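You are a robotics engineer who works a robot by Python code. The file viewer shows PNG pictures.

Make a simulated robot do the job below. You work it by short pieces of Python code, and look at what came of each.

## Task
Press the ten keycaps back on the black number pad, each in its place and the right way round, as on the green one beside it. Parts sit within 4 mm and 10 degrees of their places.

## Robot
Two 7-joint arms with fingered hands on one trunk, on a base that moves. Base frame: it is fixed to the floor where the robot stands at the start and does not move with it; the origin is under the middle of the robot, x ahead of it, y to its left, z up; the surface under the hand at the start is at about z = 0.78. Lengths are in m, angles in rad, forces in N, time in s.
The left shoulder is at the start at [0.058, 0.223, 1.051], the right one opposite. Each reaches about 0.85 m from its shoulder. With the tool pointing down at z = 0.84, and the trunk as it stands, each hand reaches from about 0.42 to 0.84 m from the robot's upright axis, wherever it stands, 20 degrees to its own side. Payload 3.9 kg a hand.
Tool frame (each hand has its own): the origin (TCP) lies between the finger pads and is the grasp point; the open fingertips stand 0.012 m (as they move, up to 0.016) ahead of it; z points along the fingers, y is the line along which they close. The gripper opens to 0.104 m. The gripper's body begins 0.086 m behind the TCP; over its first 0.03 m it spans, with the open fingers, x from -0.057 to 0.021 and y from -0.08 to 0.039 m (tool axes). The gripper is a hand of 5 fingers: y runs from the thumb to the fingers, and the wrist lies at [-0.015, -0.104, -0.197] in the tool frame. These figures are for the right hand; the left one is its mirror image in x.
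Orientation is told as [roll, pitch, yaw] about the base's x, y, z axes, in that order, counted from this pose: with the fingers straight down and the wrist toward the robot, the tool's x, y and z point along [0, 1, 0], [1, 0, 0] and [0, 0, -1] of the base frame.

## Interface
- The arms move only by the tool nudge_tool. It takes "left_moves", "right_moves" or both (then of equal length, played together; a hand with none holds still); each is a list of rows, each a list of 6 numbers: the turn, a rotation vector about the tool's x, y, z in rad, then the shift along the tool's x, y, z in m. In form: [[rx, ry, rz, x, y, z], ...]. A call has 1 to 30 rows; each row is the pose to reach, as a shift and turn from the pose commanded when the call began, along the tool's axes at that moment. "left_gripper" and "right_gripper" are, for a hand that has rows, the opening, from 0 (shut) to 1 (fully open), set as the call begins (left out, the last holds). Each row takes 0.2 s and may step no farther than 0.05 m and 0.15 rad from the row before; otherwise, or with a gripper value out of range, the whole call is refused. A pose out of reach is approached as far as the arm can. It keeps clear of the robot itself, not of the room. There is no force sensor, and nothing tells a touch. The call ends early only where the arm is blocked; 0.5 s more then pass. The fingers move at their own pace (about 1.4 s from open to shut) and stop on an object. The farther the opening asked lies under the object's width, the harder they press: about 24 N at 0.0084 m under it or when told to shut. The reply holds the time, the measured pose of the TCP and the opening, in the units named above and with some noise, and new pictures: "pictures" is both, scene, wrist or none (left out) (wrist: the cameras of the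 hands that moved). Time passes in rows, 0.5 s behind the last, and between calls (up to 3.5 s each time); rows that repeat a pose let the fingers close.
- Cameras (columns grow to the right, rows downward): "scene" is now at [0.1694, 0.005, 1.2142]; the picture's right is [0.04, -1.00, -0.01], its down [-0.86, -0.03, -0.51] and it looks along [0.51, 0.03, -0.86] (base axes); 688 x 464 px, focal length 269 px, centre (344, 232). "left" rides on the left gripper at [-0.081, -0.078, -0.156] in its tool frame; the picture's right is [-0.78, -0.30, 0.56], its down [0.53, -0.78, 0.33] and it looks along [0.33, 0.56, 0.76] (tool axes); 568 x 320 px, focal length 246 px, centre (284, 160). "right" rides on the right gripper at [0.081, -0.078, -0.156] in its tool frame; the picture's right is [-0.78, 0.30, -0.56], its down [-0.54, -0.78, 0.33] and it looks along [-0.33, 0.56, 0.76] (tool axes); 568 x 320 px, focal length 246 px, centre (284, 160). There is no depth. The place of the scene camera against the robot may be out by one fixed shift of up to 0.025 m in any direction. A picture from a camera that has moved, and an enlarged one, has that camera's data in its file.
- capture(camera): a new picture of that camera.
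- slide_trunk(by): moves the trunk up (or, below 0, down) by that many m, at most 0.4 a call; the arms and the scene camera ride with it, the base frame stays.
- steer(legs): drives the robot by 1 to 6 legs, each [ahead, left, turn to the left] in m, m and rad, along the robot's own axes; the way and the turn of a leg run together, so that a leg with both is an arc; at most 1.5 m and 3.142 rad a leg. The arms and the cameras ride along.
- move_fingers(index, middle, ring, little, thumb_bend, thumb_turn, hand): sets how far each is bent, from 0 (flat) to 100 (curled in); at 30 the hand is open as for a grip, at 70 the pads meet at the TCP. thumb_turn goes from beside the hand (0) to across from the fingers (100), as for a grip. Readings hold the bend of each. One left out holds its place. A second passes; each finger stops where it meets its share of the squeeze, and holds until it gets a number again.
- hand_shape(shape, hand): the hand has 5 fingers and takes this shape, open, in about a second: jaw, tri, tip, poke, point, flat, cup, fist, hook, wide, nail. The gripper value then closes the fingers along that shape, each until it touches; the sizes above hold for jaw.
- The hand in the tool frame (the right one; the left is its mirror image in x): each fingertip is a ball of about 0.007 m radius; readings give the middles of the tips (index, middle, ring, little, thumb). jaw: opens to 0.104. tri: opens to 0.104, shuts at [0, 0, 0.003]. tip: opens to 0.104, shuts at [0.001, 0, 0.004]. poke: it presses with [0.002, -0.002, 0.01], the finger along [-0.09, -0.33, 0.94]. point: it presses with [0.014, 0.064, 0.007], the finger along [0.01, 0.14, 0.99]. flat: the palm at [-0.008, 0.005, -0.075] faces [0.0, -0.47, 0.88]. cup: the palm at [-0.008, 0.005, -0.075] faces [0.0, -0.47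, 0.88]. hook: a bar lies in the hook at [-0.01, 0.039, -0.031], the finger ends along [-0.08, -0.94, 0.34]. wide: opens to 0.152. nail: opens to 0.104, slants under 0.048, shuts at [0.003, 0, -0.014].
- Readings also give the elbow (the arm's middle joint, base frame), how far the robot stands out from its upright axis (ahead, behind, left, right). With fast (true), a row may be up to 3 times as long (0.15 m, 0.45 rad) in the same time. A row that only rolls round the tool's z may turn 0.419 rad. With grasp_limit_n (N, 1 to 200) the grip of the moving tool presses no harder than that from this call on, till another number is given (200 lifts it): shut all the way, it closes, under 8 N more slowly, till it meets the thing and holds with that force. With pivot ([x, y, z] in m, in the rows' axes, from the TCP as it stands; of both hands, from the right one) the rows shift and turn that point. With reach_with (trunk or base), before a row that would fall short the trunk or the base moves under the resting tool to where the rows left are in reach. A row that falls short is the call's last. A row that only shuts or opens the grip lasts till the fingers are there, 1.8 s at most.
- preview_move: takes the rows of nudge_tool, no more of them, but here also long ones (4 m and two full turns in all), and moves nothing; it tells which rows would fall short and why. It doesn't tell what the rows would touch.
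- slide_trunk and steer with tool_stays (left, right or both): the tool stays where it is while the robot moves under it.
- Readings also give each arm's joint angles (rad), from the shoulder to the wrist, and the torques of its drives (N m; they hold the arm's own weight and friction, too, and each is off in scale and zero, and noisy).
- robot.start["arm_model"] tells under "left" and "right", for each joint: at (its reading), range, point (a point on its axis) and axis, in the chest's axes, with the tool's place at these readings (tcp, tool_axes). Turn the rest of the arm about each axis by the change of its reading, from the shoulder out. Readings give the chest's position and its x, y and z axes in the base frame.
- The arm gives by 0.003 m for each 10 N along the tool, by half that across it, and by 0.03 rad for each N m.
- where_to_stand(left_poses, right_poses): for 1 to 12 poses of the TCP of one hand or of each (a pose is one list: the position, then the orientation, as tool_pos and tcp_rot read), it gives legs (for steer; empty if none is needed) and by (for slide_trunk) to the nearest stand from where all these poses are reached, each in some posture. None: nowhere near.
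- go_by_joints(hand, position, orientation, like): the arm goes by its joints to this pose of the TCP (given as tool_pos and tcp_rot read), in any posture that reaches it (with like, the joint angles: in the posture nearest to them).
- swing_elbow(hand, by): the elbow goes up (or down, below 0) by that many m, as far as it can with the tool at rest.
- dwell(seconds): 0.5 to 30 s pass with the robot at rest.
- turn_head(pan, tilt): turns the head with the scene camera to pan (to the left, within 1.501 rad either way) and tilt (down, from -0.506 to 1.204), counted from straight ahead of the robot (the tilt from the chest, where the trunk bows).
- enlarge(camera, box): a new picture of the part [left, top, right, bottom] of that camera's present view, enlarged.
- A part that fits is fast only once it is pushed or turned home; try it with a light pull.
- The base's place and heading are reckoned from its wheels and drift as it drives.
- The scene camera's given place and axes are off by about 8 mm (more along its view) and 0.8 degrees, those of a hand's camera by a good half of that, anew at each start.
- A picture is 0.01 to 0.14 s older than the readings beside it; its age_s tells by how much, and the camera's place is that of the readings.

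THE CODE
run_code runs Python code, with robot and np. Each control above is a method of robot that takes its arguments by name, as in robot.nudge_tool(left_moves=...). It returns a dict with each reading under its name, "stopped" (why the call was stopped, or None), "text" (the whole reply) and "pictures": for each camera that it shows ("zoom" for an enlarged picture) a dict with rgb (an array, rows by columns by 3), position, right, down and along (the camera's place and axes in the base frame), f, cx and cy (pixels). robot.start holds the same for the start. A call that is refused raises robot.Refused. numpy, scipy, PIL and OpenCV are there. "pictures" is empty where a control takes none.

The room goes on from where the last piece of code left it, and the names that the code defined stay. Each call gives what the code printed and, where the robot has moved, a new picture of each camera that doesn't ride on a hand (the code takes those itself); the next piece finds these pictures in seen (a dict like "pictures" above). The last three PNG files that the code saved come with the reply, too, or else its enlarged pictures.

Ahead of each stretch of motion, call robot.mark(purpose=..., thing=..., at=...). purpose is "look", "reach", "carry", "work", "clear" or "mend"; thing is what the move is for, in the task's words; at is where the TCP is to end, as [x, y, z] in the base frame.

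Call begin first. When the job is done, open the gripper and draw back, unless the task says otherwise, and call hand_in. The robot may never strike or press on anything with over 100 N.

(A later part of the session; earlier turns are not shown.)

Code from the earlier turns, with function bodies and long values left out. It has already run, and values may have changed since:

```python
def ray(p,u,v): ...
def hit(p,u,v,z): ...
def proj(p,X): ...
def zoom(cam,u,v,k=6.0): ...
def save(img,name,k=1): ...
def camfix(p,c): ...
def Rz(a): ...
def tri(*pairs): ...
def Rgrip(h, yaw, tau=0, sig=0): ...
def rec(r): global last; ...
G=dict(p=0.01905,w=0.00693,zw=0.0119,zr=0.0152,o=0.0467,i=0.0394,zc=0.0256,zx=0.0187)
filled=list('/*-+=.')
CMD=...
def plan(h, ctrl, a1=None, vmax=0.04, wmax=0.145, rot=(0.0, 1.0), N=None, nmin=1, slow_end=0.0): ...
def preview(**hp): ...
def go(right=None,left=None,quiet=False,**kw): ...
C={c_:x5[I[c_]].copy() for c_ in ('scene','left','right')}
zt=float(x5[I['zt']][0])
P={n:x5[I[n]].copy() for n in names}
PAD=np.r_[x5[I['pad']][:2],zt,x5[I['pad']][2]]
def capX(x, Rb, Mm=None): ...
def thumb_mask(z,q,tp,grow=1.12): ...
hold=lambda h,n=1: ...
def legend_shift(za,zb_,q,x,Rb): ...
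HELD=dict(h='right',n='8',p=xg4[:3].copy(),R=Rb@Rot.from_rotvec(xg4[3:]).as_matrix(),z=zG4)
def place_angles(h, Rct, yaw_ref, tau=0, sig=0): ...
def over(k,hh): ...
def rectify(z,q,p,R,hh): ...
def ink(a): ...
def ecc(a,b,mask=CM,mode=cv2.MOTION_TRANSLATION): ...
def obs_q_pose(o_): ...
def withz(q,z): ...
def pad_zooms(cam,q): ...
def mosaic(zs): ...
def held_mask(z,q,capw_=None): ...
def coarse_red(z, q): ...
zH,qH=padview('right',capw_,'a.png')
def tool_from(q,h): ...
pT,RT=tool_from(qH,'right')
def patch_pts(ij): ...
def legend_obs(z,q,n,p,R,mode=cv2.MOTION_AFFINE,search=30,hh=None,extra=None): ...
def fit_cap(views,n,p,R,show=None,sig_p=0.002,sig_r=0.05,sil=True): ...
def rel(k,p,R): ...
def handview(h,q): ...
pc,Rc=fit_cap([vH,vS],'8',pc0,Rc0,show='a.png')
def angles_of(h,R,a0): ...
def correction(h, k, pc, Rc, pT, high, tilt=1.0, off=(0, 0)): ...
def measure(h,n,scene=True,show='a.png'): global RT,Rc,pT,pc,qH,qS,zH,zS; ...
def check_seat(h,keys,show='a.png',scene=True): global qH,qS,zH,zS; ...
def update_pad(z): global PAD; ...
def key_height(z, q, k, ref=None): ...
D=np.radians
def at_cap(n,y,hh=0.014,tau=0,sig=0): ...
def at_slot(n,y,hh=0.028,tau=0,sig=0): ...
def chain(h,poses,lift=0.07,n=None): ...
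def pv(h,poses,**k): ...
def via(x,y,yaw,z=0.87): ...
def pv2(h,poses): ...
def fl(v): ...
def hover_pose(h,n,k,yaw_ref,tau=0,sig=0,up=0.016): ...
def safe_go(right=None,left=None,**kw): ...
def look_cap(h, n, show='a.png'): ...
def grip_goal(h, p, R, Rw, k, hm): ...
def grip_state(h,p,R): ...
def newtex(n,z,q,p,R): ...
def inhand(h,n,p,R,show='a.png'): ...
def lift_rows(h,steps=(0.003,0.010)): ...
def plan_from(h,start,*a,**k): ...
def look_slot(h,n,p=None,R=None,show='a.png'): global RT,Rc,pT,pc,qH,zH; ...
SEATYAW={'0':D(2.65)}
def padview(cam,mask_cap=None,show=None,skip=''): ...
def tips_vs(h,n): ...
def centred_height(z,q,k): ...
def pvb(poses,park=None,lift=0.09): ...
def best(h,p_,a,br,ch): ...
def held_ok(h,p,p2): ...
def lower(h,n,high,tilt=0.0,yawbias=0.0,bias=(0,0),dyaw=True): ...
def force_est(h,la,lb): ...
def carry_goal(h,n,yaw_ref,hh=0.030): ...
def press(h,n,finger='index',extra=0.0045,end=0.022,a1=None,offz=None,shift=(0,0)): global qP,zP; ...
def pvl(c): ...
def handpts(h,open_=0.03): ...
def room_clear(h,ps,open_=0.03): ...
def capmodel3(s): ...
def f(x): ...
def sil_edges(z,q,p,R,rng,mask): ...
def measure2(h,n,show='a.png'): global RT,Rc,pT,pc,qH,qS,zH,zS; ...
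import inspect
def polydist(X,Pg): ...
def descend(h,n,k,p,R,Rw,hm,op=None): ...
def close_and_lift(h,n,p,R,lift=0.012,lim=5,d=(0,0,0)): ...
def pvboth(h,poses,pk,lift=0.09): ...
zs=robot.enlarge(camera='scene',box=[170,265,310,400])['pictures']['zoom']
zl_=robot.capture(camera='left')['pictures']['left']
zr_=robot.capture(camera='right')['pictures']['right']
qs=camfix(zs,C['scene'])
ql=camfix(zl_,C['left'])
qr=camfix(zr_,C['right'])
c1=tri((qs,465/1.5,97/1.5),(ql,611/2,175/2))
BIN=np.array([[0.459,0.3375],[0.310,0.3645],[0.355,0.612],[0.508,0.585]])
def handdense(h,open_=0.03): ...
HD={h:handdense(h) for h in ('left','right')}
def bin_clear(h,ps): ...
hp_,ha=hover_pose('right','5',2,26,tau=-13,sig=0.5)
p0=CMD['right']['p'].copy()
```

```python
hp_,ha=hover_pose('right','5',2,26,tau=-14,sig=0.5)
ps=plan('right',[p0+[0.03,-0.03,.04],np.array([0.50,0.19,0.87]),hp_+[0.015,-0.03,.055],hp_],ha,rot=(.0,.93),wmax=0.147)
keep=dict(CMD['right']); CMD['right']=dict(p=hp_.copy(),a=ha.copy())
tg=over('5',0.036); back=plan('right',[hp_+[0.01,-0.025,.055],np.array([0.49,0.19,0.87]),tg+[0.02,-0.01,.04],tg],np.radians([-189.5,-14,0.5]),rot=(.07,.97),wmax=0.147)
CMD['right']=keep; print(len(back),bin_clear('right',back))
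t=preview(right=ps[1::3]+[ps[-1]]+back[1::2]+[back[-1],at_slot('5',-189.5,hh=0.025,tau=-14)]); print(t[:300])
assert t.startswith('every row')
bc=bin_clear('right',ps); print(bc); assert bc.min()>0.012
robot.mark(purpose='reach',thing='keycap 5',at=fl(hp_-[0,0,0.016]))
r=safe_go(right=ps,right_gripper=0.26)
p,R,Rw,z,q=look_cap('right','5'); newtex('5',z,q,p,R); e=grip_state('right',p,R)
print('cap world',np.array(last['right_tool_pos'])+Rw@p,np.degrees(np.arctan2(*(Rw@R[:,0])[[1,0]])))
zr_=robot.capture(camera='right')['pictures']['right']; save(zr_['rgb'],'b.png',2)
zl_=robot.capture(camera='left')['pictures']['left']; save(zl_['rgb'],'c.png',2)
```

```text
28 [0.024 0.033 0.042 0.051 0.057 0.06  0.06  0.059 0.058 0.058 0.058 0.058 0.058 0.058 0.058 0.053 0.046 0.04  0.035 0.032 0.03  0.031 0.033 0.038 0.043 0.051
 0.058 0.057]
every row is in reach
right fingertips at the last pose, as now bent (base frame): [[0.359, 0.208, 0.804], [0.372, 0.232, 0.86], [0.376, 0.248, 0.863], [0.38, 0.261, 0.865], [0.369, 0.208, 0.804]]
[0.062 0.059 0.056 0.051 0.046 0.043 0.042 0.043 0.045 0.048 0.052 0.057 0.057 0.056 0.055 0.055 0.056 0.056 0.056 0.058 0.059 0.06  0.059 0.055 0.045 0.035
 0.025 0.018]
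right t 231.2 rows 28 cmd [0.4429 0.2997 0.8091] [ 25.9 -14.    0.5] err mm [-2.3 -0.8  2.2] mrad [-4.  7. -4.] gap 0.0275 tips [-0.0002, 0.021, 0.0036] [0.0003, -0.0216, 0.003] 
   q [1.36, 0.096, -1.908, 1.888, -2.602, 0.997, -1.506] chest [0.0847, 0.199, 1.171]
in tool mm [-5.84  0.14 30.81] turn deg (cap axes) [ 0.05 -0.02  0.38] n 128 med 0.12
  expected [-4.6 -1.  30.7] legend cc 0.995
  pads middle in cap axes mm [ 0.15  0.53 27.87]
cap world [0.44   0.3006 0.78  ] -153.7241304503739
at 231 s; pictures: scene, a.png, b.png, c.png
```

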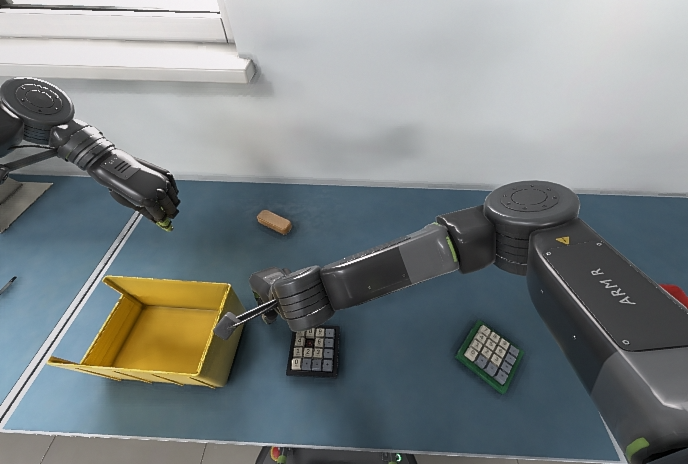

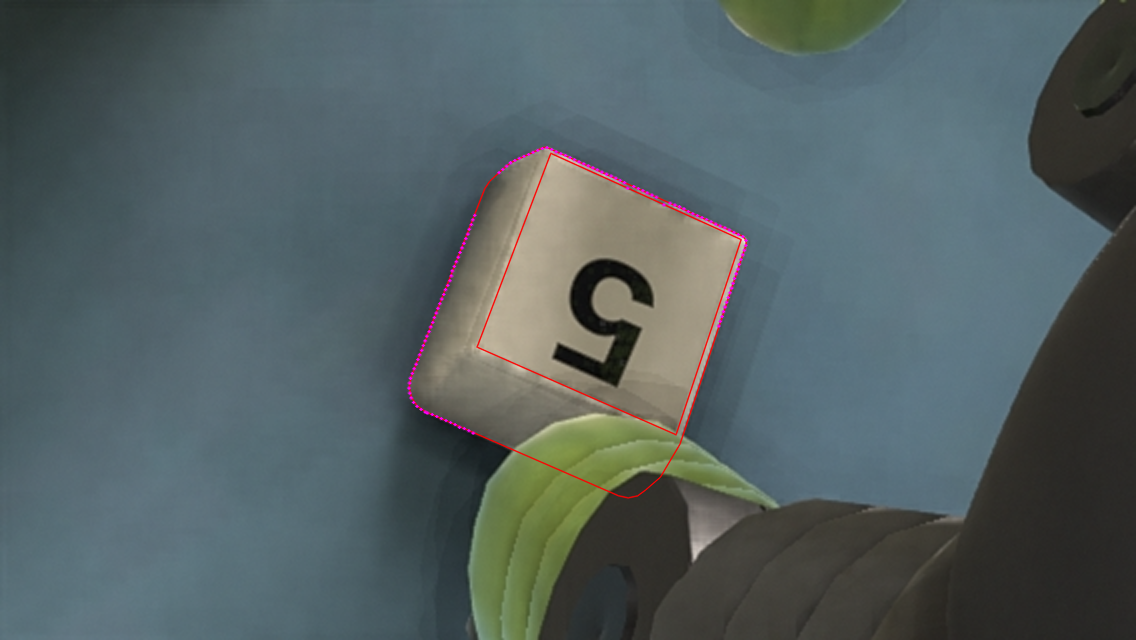

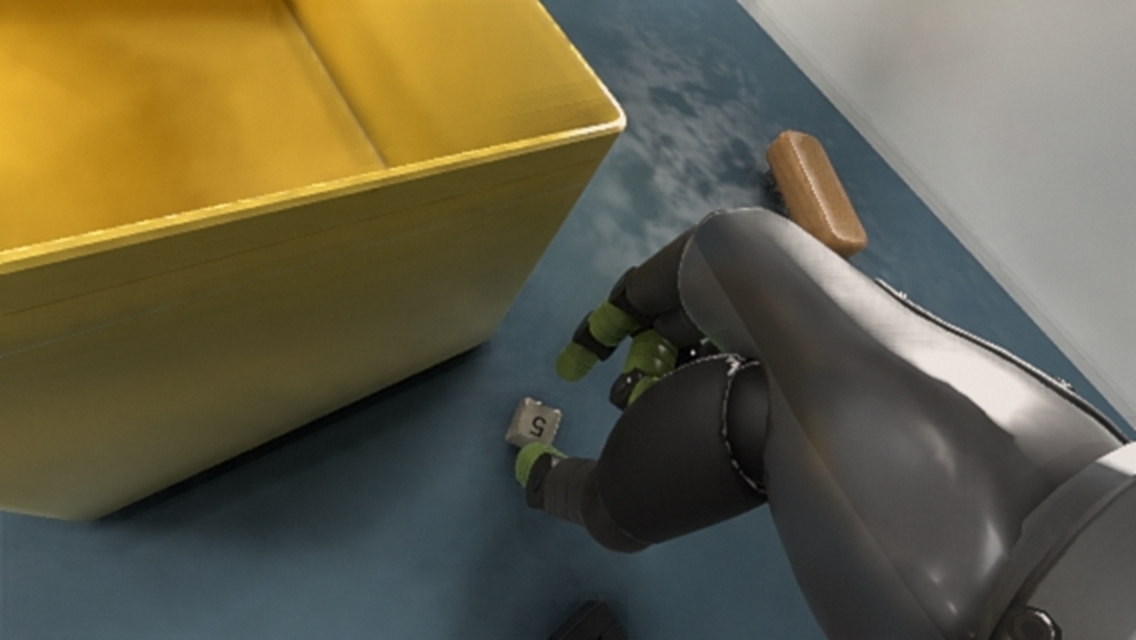

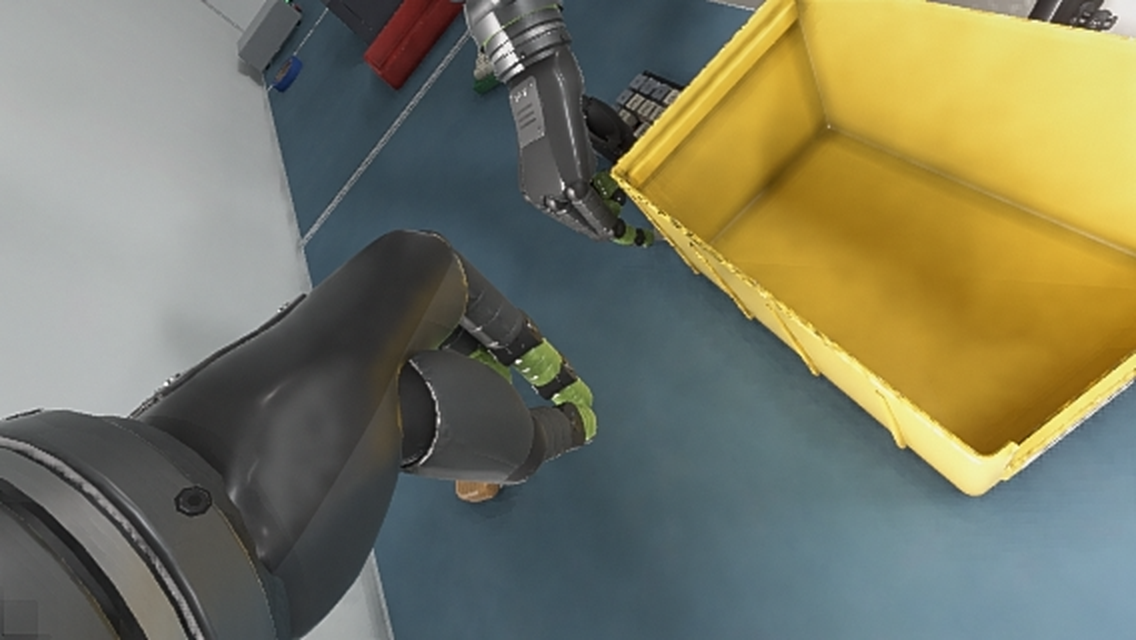

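```python
l0=last
p,R,Rw,e=descend('right','5',2,p,R,Rw,0.0097,op=0.21); print(force_est('right',l0,last))
```

```text
right t 232.3 rows 4 cmd [0.4429 0.3002 0.7909] [ 26.5 -14.    0.5] err mm [-1.9  0.4  1.8] mrad [-6.  7. -8.] gap 0.0223 tips [0.0002, 0.0173, 0.004] [0.0006, -0.0189, 0.0036] 
   q [1.325, 0.093, -1.93, 1.852, -2.639, 0.965, -1.511] chest [0.0846, 0.1988, 1.171]
in tool mm [-1.76 -0.19 12.7 ] turn deg (cap axes) [ 0.08 -0.02 -0.19] n 139 med 0.12
  expected [-1.4 -2.1 12.4] legend cc 0.994
  pads middle in cap axes mm [-0.19  0.08  9.3 ]
(array([-0.1,  0.4, -0.2]), np.float64(0.1))
at 232 s; pictures: scene, a.png
```

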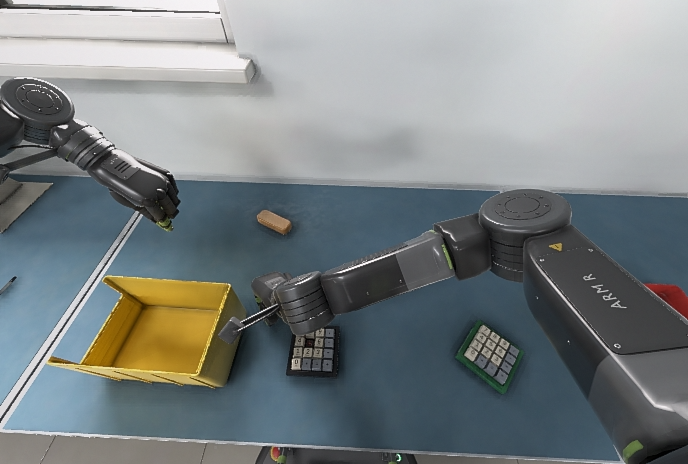

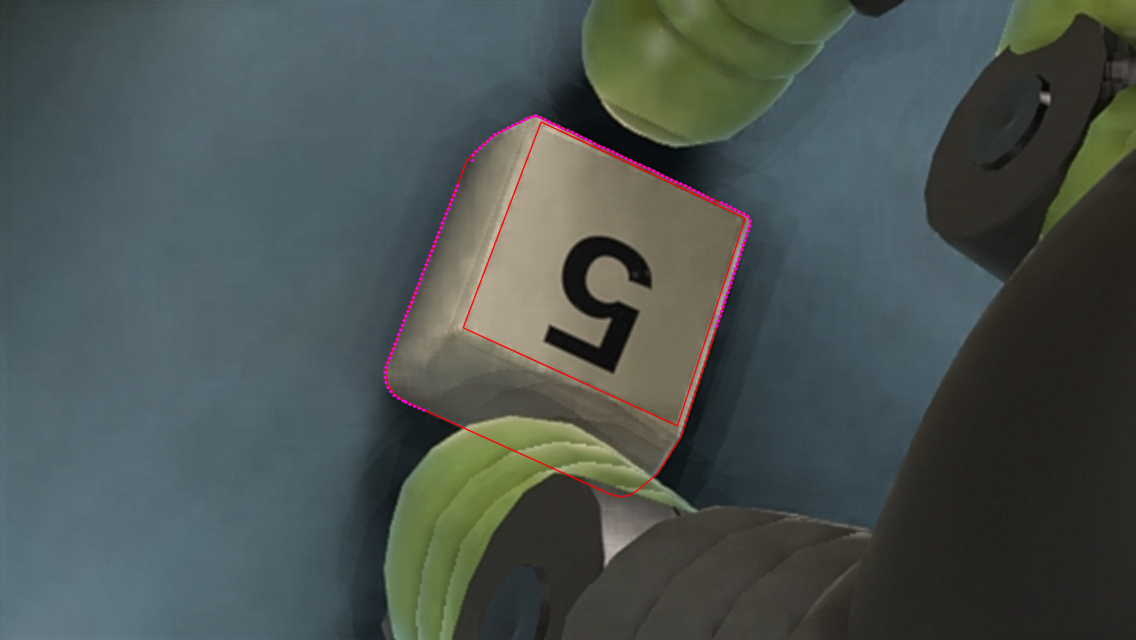

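```python
p2,R2=close_and_lift('right','5',p,R,d=(0,0,0.0009)); print(held_ok('right',p,p2),HELD['n'],HELD['p'])
```

```text
closed: gap 0.0134 [0.0015, 0.0133, 0.0049] [0.0006, -0.0139, 0.0028] [65.0, 96.0, 98.0, 100.0, 65.0, 100.0]
  legend cc [0.987] px err [np.float64(0.1)] edges [69]
  in tool [-1.58 -0.13 12.82] turned deg [ 0.1 -0.3  2.3] lean [0.3 0.3]
  pads middle in cap axes mm [-0.06  0.31  9.38]
lifted: gap 0.0137 [0.0015, 0.0133, 0.0049] [0.0006, -0.0139, 0.0028] [65.0, 97.0, 99.0, 100.0, 65.0, 100.0]
  legend cc [0.987] px err [np.float64(0.17)] edges [81]
  in tool [-1.62 -0.19 12.63] turned deg [-0.1 -0.3 -1.8] lean [0.6 0.3]
  pads middle in cap axes mm [-0.07  0.2   9.2 ]
True 5 [-0.0016 -0.0002  0.0126]
at 235 s; pictures: scene, b.png, c.png
```

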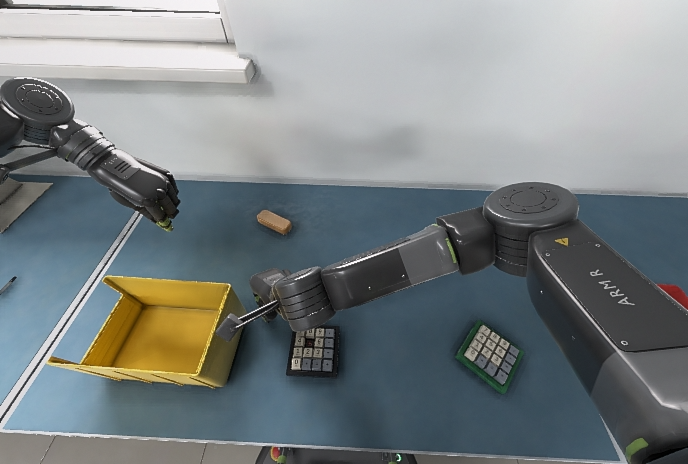

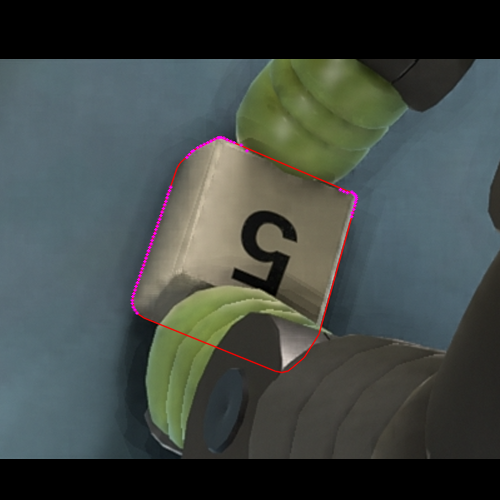

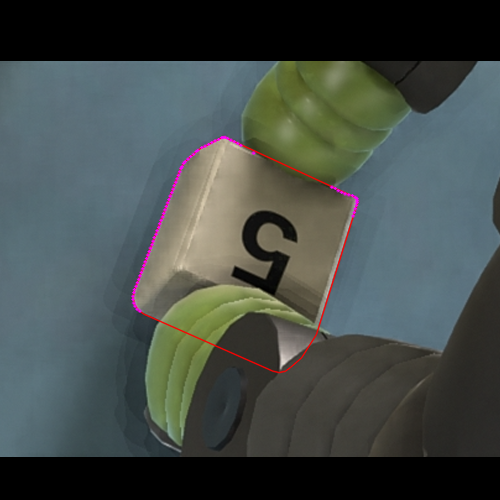

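```python
tg,aP=carry_goal('right','5',-189.5,hh=0.031); p0=CMD['right']['p'].copy(); print(tg,np.degrees(aP))
ps=plan('right',[p0+[0.012,-0.03,.055],np.array([0.49,0.175,0.87]),tg+[0.025,-0.03,.045],tg],aP,rot=(.05,.96),wmax=0.147)
bc=bin_clear('right',ps); print(len(ps),bc); print(np.array([p for p,a in ps]).round(3)[[0,3,6,9,12,15,-5,-4,-3,-2,-1]])
assert bc.min()>0.015
robot.mark(purpose='carry',thing='keycap 5',at=fl(tg-[0,0,0.008]))
r=safe_go(right=ps)
e,a=measure2('right','5'); tips_vs('right','5')
```

```text
[0.3709 0.2131 0.8222] [-189.9774  -14.        0.5   ]
28 [0.024 0.032 0.042 0.052 0.058 0.062 0.063 0.063 0.063 0.063 0.063 0.063 0.064 0.065 0.067 0.062 0.056 0.05  0.045 0.042 0.04  0.04  0.041 0.045 0.05  0.056
 0.06  0.056]
[[0.445 0.294 0.813]
 [0.451 0.276 0.831]
 [0.456 0.254 0.845]
 [0.456 0.233 0.854]
 [0.45  0.215 0.859]
 [0.439 0.203 0.86 ]
 [0.391 0.2   0.843]
 [0.385 0.202 0.839]
 [0.38  0.205 0.834]
 [0.376 0.208 0.829]
 [0.371 0.213 0.822]]
right t 241.1 rows 28 cmd [0.3709 0.2131 0.8222] [-190.   -14.     0.5] err mm [-3.5  0.4  1. ] mrad [ 1. 10. -1.] gap 0.0122 tips [-0.0001, 0.0128, 0.0043] [0.0006, -0.0139, 0.0028] 
   q [1.269, -0.086, -1.676, 1.374, -1.241, 1.693, 1.59] chest [0.0849, 0.1991, 1.1707]
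right pad view: n 25 med 0.44 legends px {'/': 0.6, '*': 0.4, '-': 0.3, '+': 0.3, '=': 0.6, '8': 0.7, '1': 0.5, '6': 0.3, '9': 0.3, '3': 0.9} corr [-0.6 -0.2 -1.4 -1.1 -1.2 -1.9]
scene pad view: n 1 med 0.0 legends px {'/': 0.1, '*': 0.0, '-': 0.1, '+': 0.3, '=': 0.3, '0': 0.4, '6': 0.4, '9': 0.2, '3': 0.2} corr [ 0.   0.1  0.1 -0.1 -0.2 -0.4]
  legend cc [0.983, 0.992] px err [np.float64(0.3), np.float64(0.16)] edges [74, 52]
  cap 5 vs seat (up,left,high) mm [-1.69  0.13 14.91] turn deg [ 0.04 -0.09  0.1 ]
  in tool [-1.77  0.1  13.57] tool-cmd mm [-4.43 -0.68  2.8 ]
  ball bottoms over the table mm: index 33.9 thumb 33.7 (key tops 26.6); tips x -0.0001 0.0006
at 241 s; pictures: scene, a.png
```

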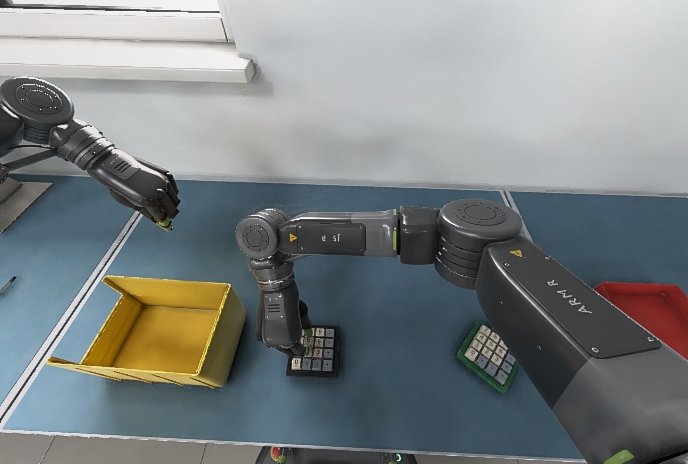

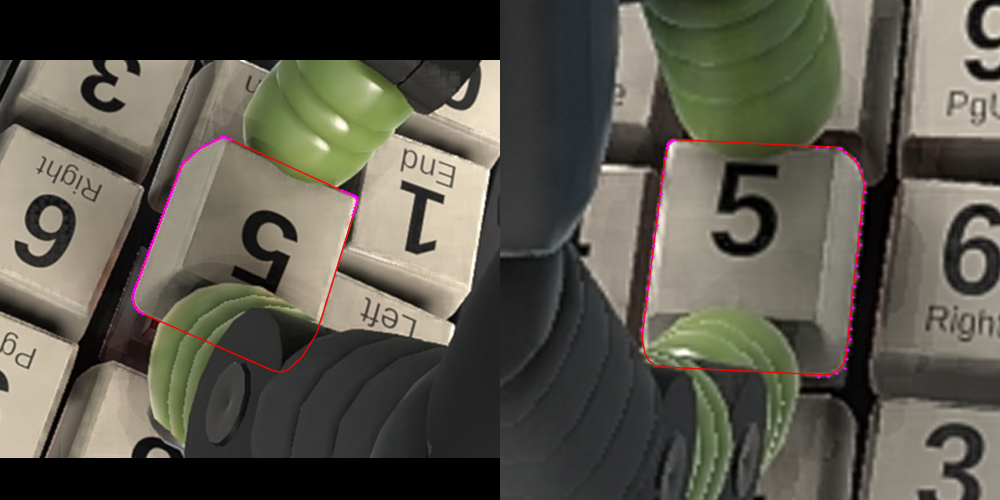

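```python
l0=last
r=lower('right','5',0.0066,dyaw=False,bias=(-0.0002,0.0002))
e,a=measure2('right','5'); tips_vs('right','5'); print(force_est('right',l0,last))
```

```text
step mm [ 1.5 -0.2 -8.3] deg [0. 0. 0.]
right pad view: n 1 med 0.0 legends px {'/': 0.4, '*': 0.1, '-': 0.1, '+': 0.2, '=': 0.3, '1': 0.1, '6': 0.6, '9': 0.3, '3': 0.7} corr [-1.  -1.2 -0.8  0.7 -2.8 -2.6]
scene pad view: n 1 med 0.0 legends px {'/': 0.2, '*': 0.0, '-': 0.2, '+': 0.4, '=': 0.3, '0': 0.4, '6': 0.4, '9': 0.2, '3': 0.3} corr [ 0.   0.1  0.1 -0.  -0.2 -0.3]
  legend cc [0.988, 0.992] px err [np.float64(0.16), np.float64(0.16)] edges [74, 53]
  cap 5 vs seat (up,left,high) mm [0.91 0.47 7.89] turn deg [-0.09  0.05  0.11]
  in tool [-1.74  0.04 13.45] tool-cmd mm [-3.43 -0.53  3.97]
  ball bottoms over the table mm: index 26.6 thumb 26.6 (key tops 26.6); tips x -0.0001 0.0006
(array([-1.7,  0.9, -0.1]), np.float64(0.9))
at 242 s; pictures: scene, a.png
```

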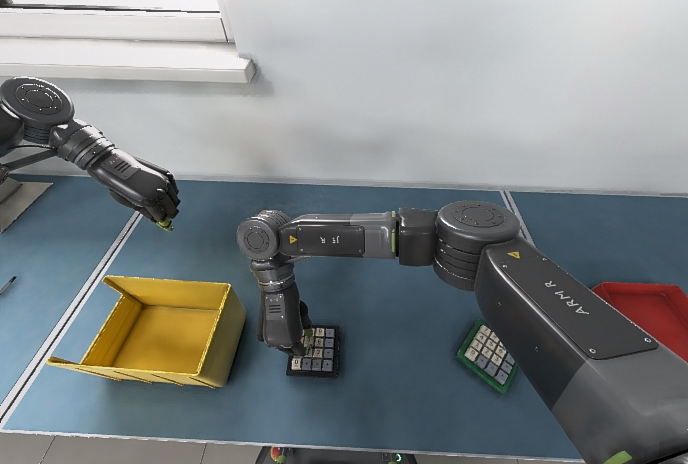

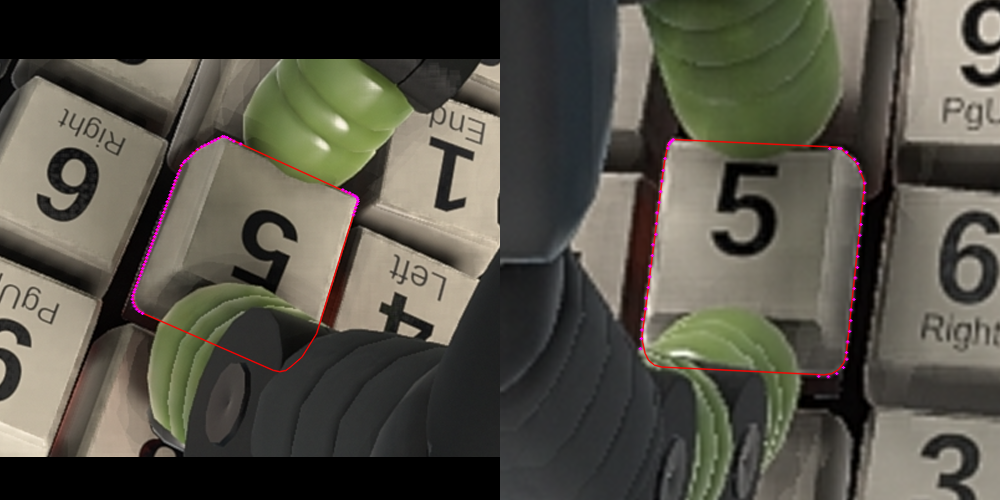

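```python
l0=last
r=lower('right','5',0.0066,dyaw=False,bias=(-0.0004,0.0))
e,a=measure2('right','5'); tips_vs('right','5'); print(force_est('right',l0,last))
```

```text
step mm [-1.4 -0.2 -1.3] deg [0. 0. 0.]
right pad view: n 1 med 0.0 legends px {'/': 0.4, '*': 0.2, '-': 0.2, '+': 0.2, '=': 0.3, '1': 0.3, '6': 0.6, '9': 0.3, '3': 0.7} corr [-0.6 -0.2 -0.3 -0.4 -2.3 -1.4]
scene pad view: n 1 med 0.0 legends px {'/': 0.1, '*': 0.0, '-': 0.1, '+': 0.3, '=': 0.3, '0': 0.4, '6': 0.4, '9': 0.2, '3': 0.2} corr [ 0.   0.1  0.1 -0.1 -0.2 -0.4]
  legend cc [0.988, 0.993] px err [np.float64(0.24), np.float64(0.11)] edges [76, 47]
  cap 5 vs seat (up,left,high) mm [ 0.41 -0.7   7.03] turn deg [-0.12 -0.43  0.65]
  in tool [-1.79 -0.06 13.36] tool-cmd mm [-2.91 -1.4   4.32]
  ball bottoms over the table mm: index 26.3 thumb 25.7 (key tops 26.6); tips x 0.0012 0.0006
(array([ 1.9, -0.9,  4. ]), np.float64(3.0))
at 243 s; pictures: scene, a.png
```

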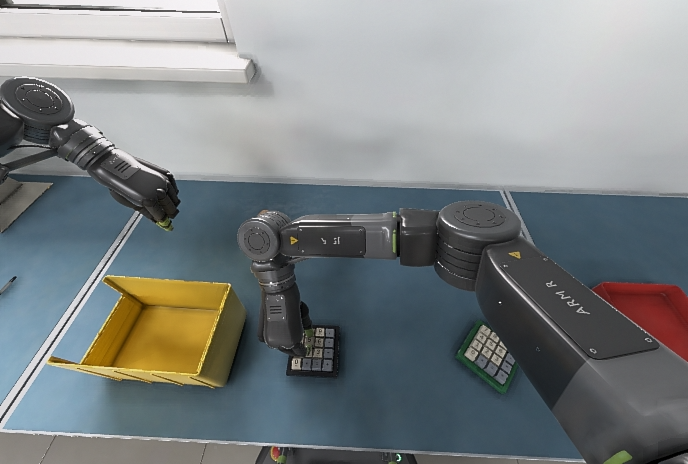

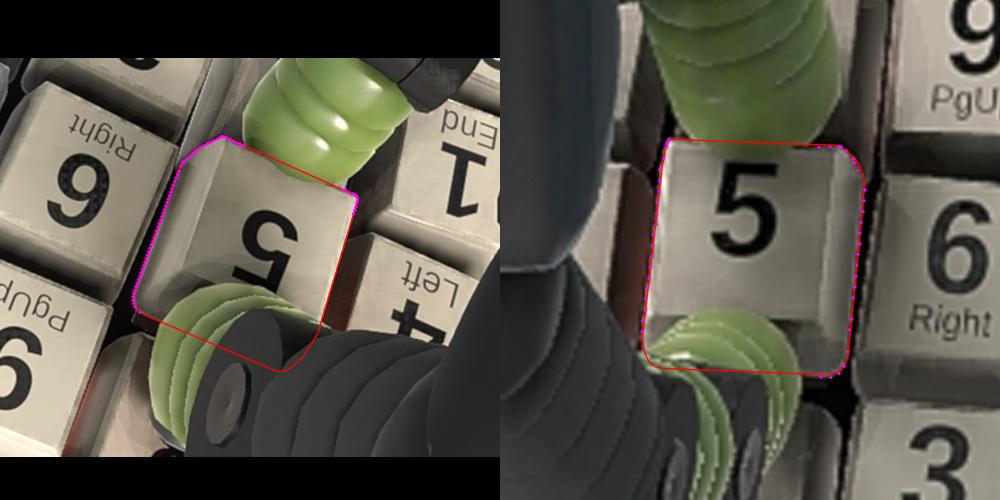

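```python
l0=last
r=go(right=[(CMD['right']['p']+Rz(PAD[3])@[-0.0002,0.0008,0.0001],CMD['right']['a'].copy())],quiet=True)
e,a=measure2('right','5'); tips_vs('right','5'); print(force_est('right',l0,last))
```

```text
right pad view: n 1 med 0.0 legends px {'/': 0.5, '*': 0.2, '-': 0.2, '+': 0.2, '=': 0.3, '1': 0.3, '6': 0.7, '9': 0.3, '3': 0.7} corr [ 0.3 -0.6 -0.2 -0.6 -2.2 -1.7]
scene pad view: n 1 med 0.0 legends px {'/': 0.1, '*': 0.0, '-': 0.2, '+': 0.4, '=': 0.3, '0': 0.3, '6': 0.4, '9': 0.2, '3': 0.2} corr [ 0.   0.1  0.1 -0.  -0.2 -0.4]
  legend cc [0.972, 0.992] px err [np.float64(0.51), np.float64(0.18)] edges [76, 48]
  cap 5 vs seat (up,left,high) mm [ 0.73 -0.44  6.98] turn deg [-0.37 -0.5  -0.35]
  in tool [-1.47  0.06 13.31] tool-cmd mm [-2.31 -1.74  4.04]
  ball bottoms over the table mm: index 26.1 thumb 25.4 (key tops 26.6); tips x 0.0012 0.0003
(array([ 0.5, -1.4,  0.9]), np.float64(0.6))
at 244 s; pictures: scene, a.png
```

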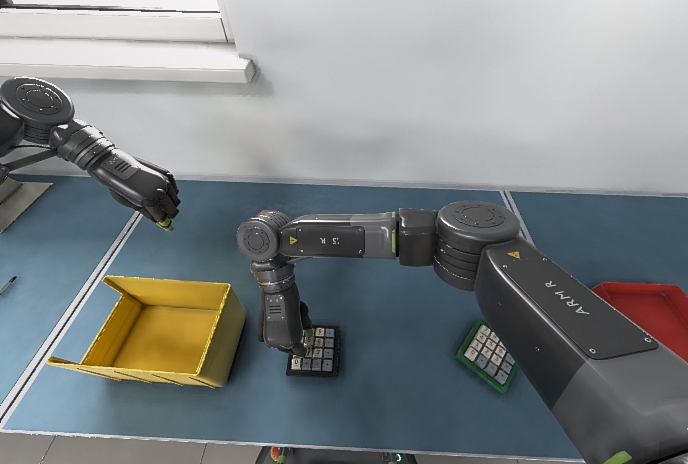

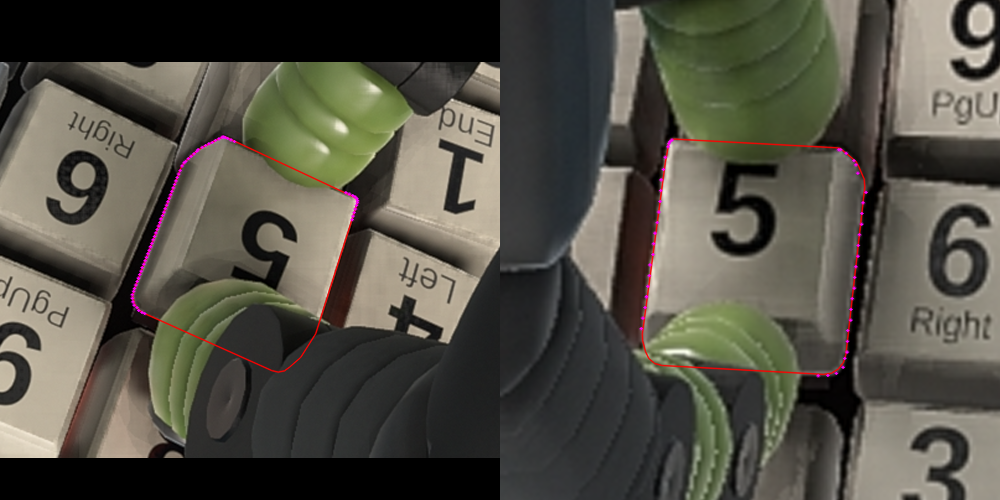

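```python
r=go(right=hold('right',1),right_gripper=0.19)
e,a=look_slot('right','5',over('5',G['zb']+0.0015),Rc); tips_vs('right','5')
print((pT-CMD['right']['p'])*1000)
zs=zoom('scene',314,351); save(zs['rgb'],'b.png',1.3)
```

```text
right t 244.9 rows 1 cmd [0.3709 0.2135 0.8127] [-190.   -14.     0.5] err mm [-3.5 -0.6  2.6] mrad [-3.  1. -0.] gap 0.0199 tips [0.0003, 0.0166, 0.0038] [0.0009, -0.0163, 0.0027] 
   q [1.26, -0.091, -1.688, 1.36, -1.257, 1.682, 1.58] chest [0.0856, 0.1976, 1.1706]
right pad view: n 1 med 0.0 legends px {'/': 0.4, '*': 0.2, '-': 0.2, '+': 0.2, '=': 0.3, '1': 0.3, '6': 0.7, '9': 0.4, '3': 0.7} corr [-0.5 -0.2 -0.8 -0.  -2.8 -1.9]
  legend cc [0.956] px err [np.float64(0.59)] edges [78]
  cap 5 vs seat (up,left,high) mm [ 0.29 -0.16  1.1 ] turn deg [-0.39 -1.4  -0.43]
  if centred along the ray: [-0.01 -0.02  0.36]
  ball bottoms over the table mm: index 26.1 thumb 25.6 (key tops 26.6); tips x 0.0003 0.0009
[-3.4488 -1.1383  4.0085]
at 245 s; pictures: scene, a.png, b.png
```

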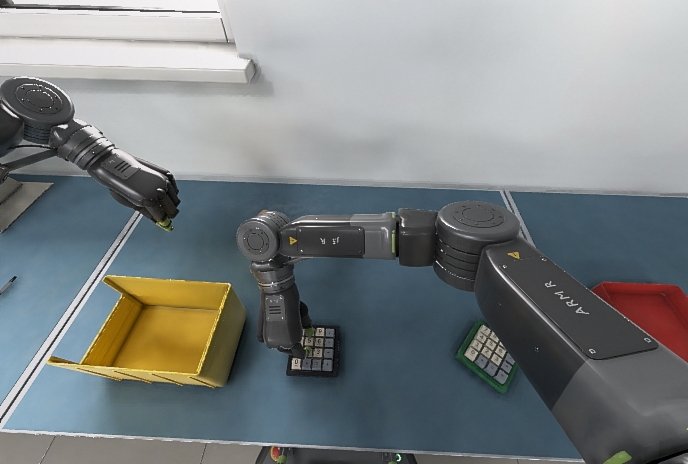

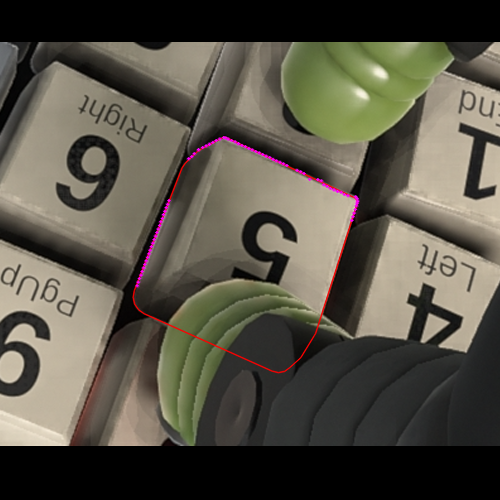

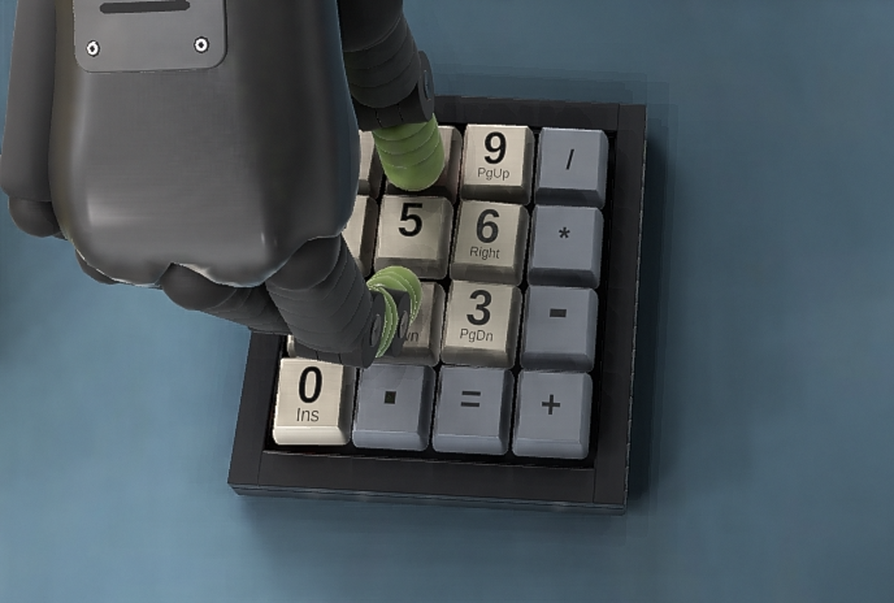

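```python
press('right','5',finger='index',extra=0.0045,offz=0.0030,shift=(-0.0015,-0.0003))
e,a=look_slot('right','5',over('5',G['zb']),Rc)
SEATYAW['5']=a[2]; print(centred_height(zH,qH,'5'))
```

```text
right pad view: n 1 med 0.0 legends px {'/': 0.4, '*': 0.2, '-': 0.2, '+': 0.1, '=': 0.2, '8': 8.3, '1': 0.3, '6': 0.6, '9': 0.1, '3': 0.9, '7': 0.1} corr [-0.1 -0.1 -0.2 -1.3 -2.9 -3.8]
  pressing: tip over the bottomed top (up,left,high) mm [-1.9 -0.5  1.1] arm gave mm 5.5 force (array([-1.9, -2.8, 15.4]), np.float64(16.1)) [0.0027 0.0028 0.0042] [ 0.0001 -0.0075  0.0024]
right pad view: n 1 med 0.0 legends px {'/': 0.7, '*': 0.3, '-': 0.2, '+': 0.1, '=': 0.3, '8': 0.8, '6': 0.5, '9': 0.2, '3': 0.7, '7': 0.3} corr [-0.5 -0.1  0.  -0.9 -2.1 -1.5]
  legend cc [0.858] px err [np.float64(3.32)] edges [64]
  cap 5 vs seat (up,left,high) mm [ 0.01 -0.09  0.23] turn deg [ 1.01  0.03 -0.28]
  if centred along the ray: [-0.03 -0.07  0.11]
(np.float64(0.12), -2.3, 0.6, 0.91)
at 249 s; pictures: scene, c.png, a.png
```

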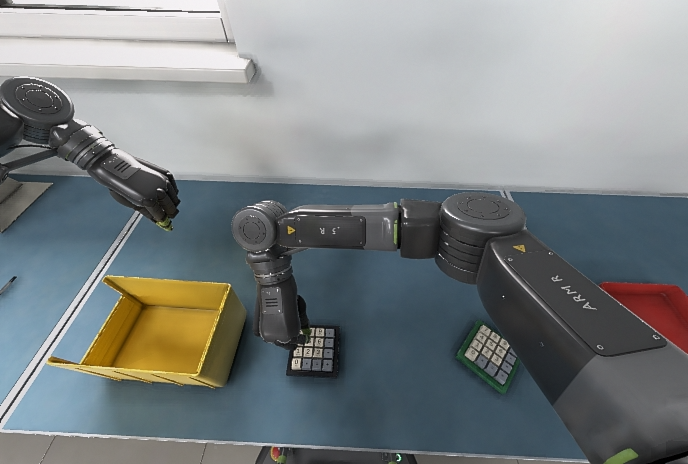

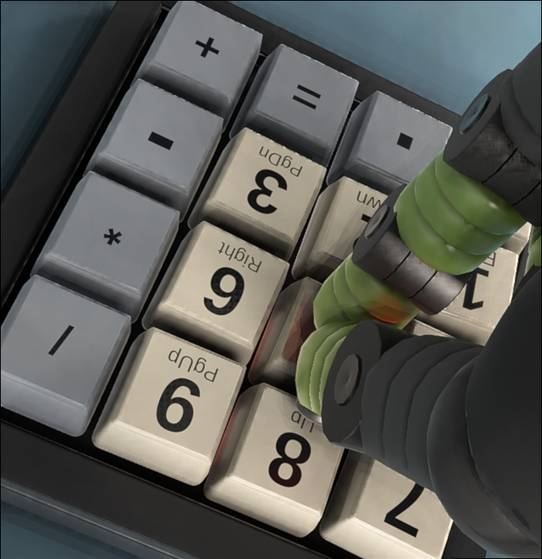

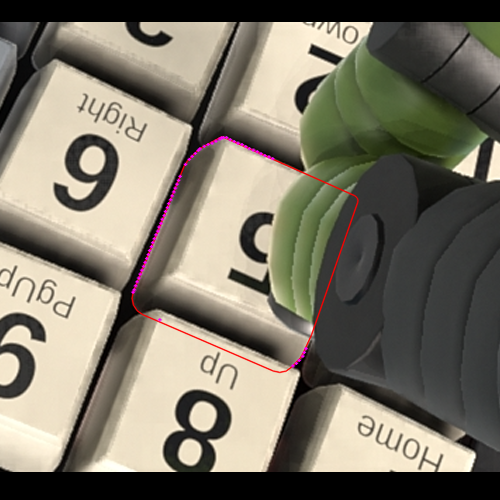

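```python
filled.append('5'); SEATYAW['5']=D(-0.3)
p0=CMD['right']['p'].copy(); pk=np.array([0.52,-0.06,0.93])
ps=plan('right',[p0+[0.0,-0.01,0.07],np.array([0.46,0.06,0.93]),pk],np.radians([-125,0,0]),rot=(.05,1.0))
print(len(ps),bin_clear('right',ps))
robot.mark(purpose='clear',thing='number pad',at=fl(pk))
r=safe_go(right=ps,left=hold('left',len(ps)),right_gripper=1.0,left_gripper=1.0)
zS,qS=padview('scene')
for n in '7894561230': print(n,centred_height(zS,qS,n))
zs=zoom('scene',314,351); save(zs['rgb'],'a.png',1.4)
zg=zoom('scene',488,357); save(zg['rgb'],'b.png',1.4)
```

```text
11 [0.062 0.071 0.092 0.12  0.151 0.183 0.216 0.25  0.284 0.306 0.314]
right t 252.7 rows 11 cmd [ 0.52 -0.06  0.93] [-125.    0.    0.] err mm [-1.7 -0.2  2.9] mrad [-3.  7. -1.] gap 0.0989 tips [0.0004, 0.0573, 0.0024] [0.0005, -0.0598, 0.0005] 
   q [1.876, 0.326, -2.115, 1.51, -1.307, 1.796, -0.07] chest [0.0837, 0.1972, 1.1767]
left t 252.7 rows 11 cmd [0.57 0.46 0.95] [-115.    0.    3.] err mm [-0.7 -1.7  1.2] mrad [ 1.  2. -2.] gap 0.104 tips [-0.0018, 0.0579, 0.0014] [0.0001, -0.0589, 0.002] 
   q [1.735, 1.147, -1.843, 1.466, 2.342, -1.435, -1.644] chest [0.0837, 0.1972, 1.1767]
scene pad view: n 1 med 0.0 legends px {'/': 0.1, '*': 0.1, '-': 0.2, '+': 0.3, '=': 0.3, '8': 0.2, '0': 0.2, '1': 0.0, '6': 0.3, '9': 0.1, '4': 0.4, '3': 0.3, '2': 0.1, '7': 0.3, '5': 0.1} corr [ 0.1  0.1  0.  -0.1 -0.3 -0.6]
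7 (np.float64(0.21), -3.7, 0.3, 0.99)
8 (np.float64(-0.06), -0.4, 0.2, 0.99)
9 (np.float64(0.07), 0.7, 0.1, 0.99)
4 (np.float64(0.27), -0.2, 0.3, 0.99)
5 (np.float64(-0.09), -0.2, 0.1, 1.0)
6 (np.float64(0.22), -2.6, 0.3, 0.99)
1 (np.float64(0.08), 5.4, 0.0, 0.99)
2 (np.float64(0.02), 0.8, 0.0, 0.99)
3 (np.float64(0.02), -2.0, 0.3, 0.99)
0 (np.float64(0.23), 2.3, 0.2, 0.99)
at 253 s; pictures: scene, a.png, b.png
```

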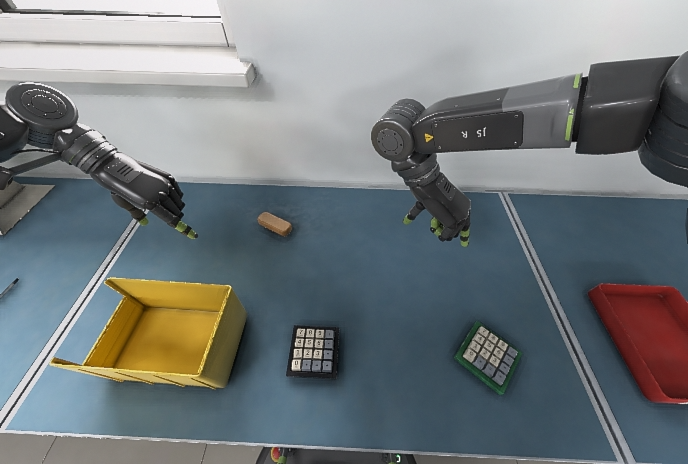

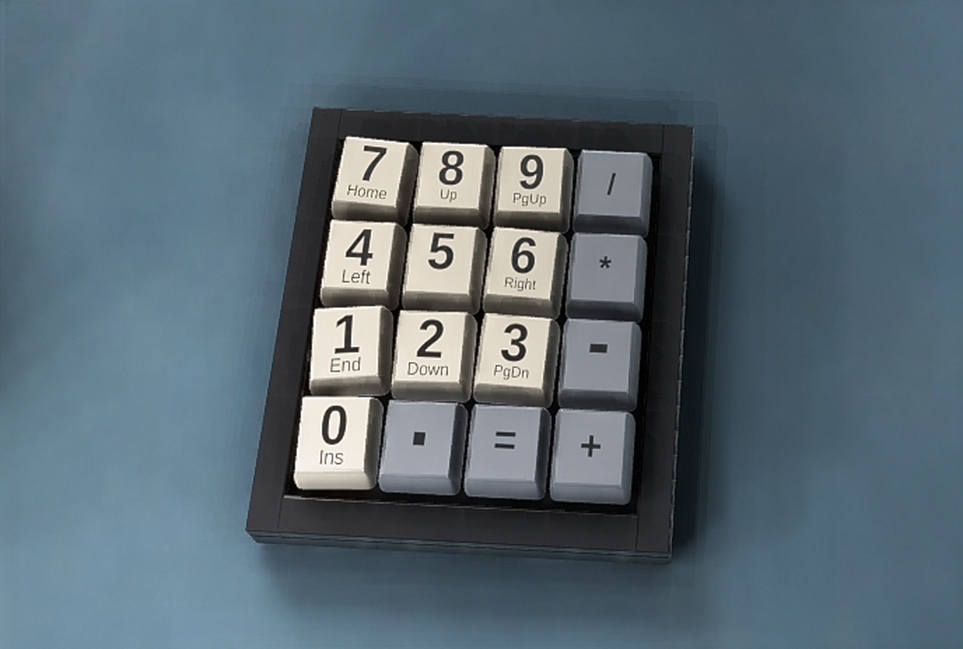

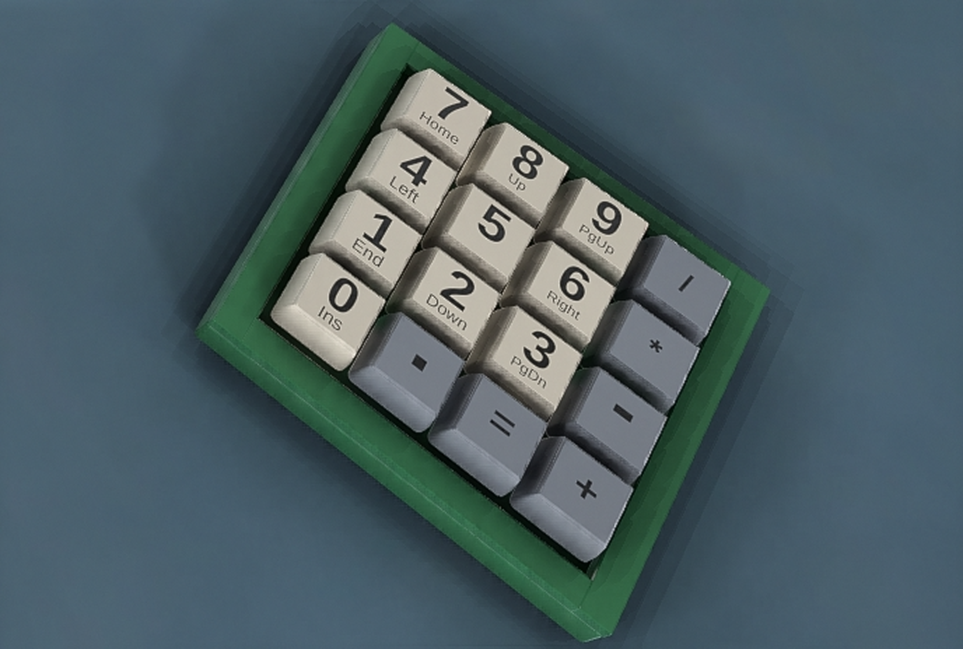

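Request:
hand_in()

```text
Handed in.
```

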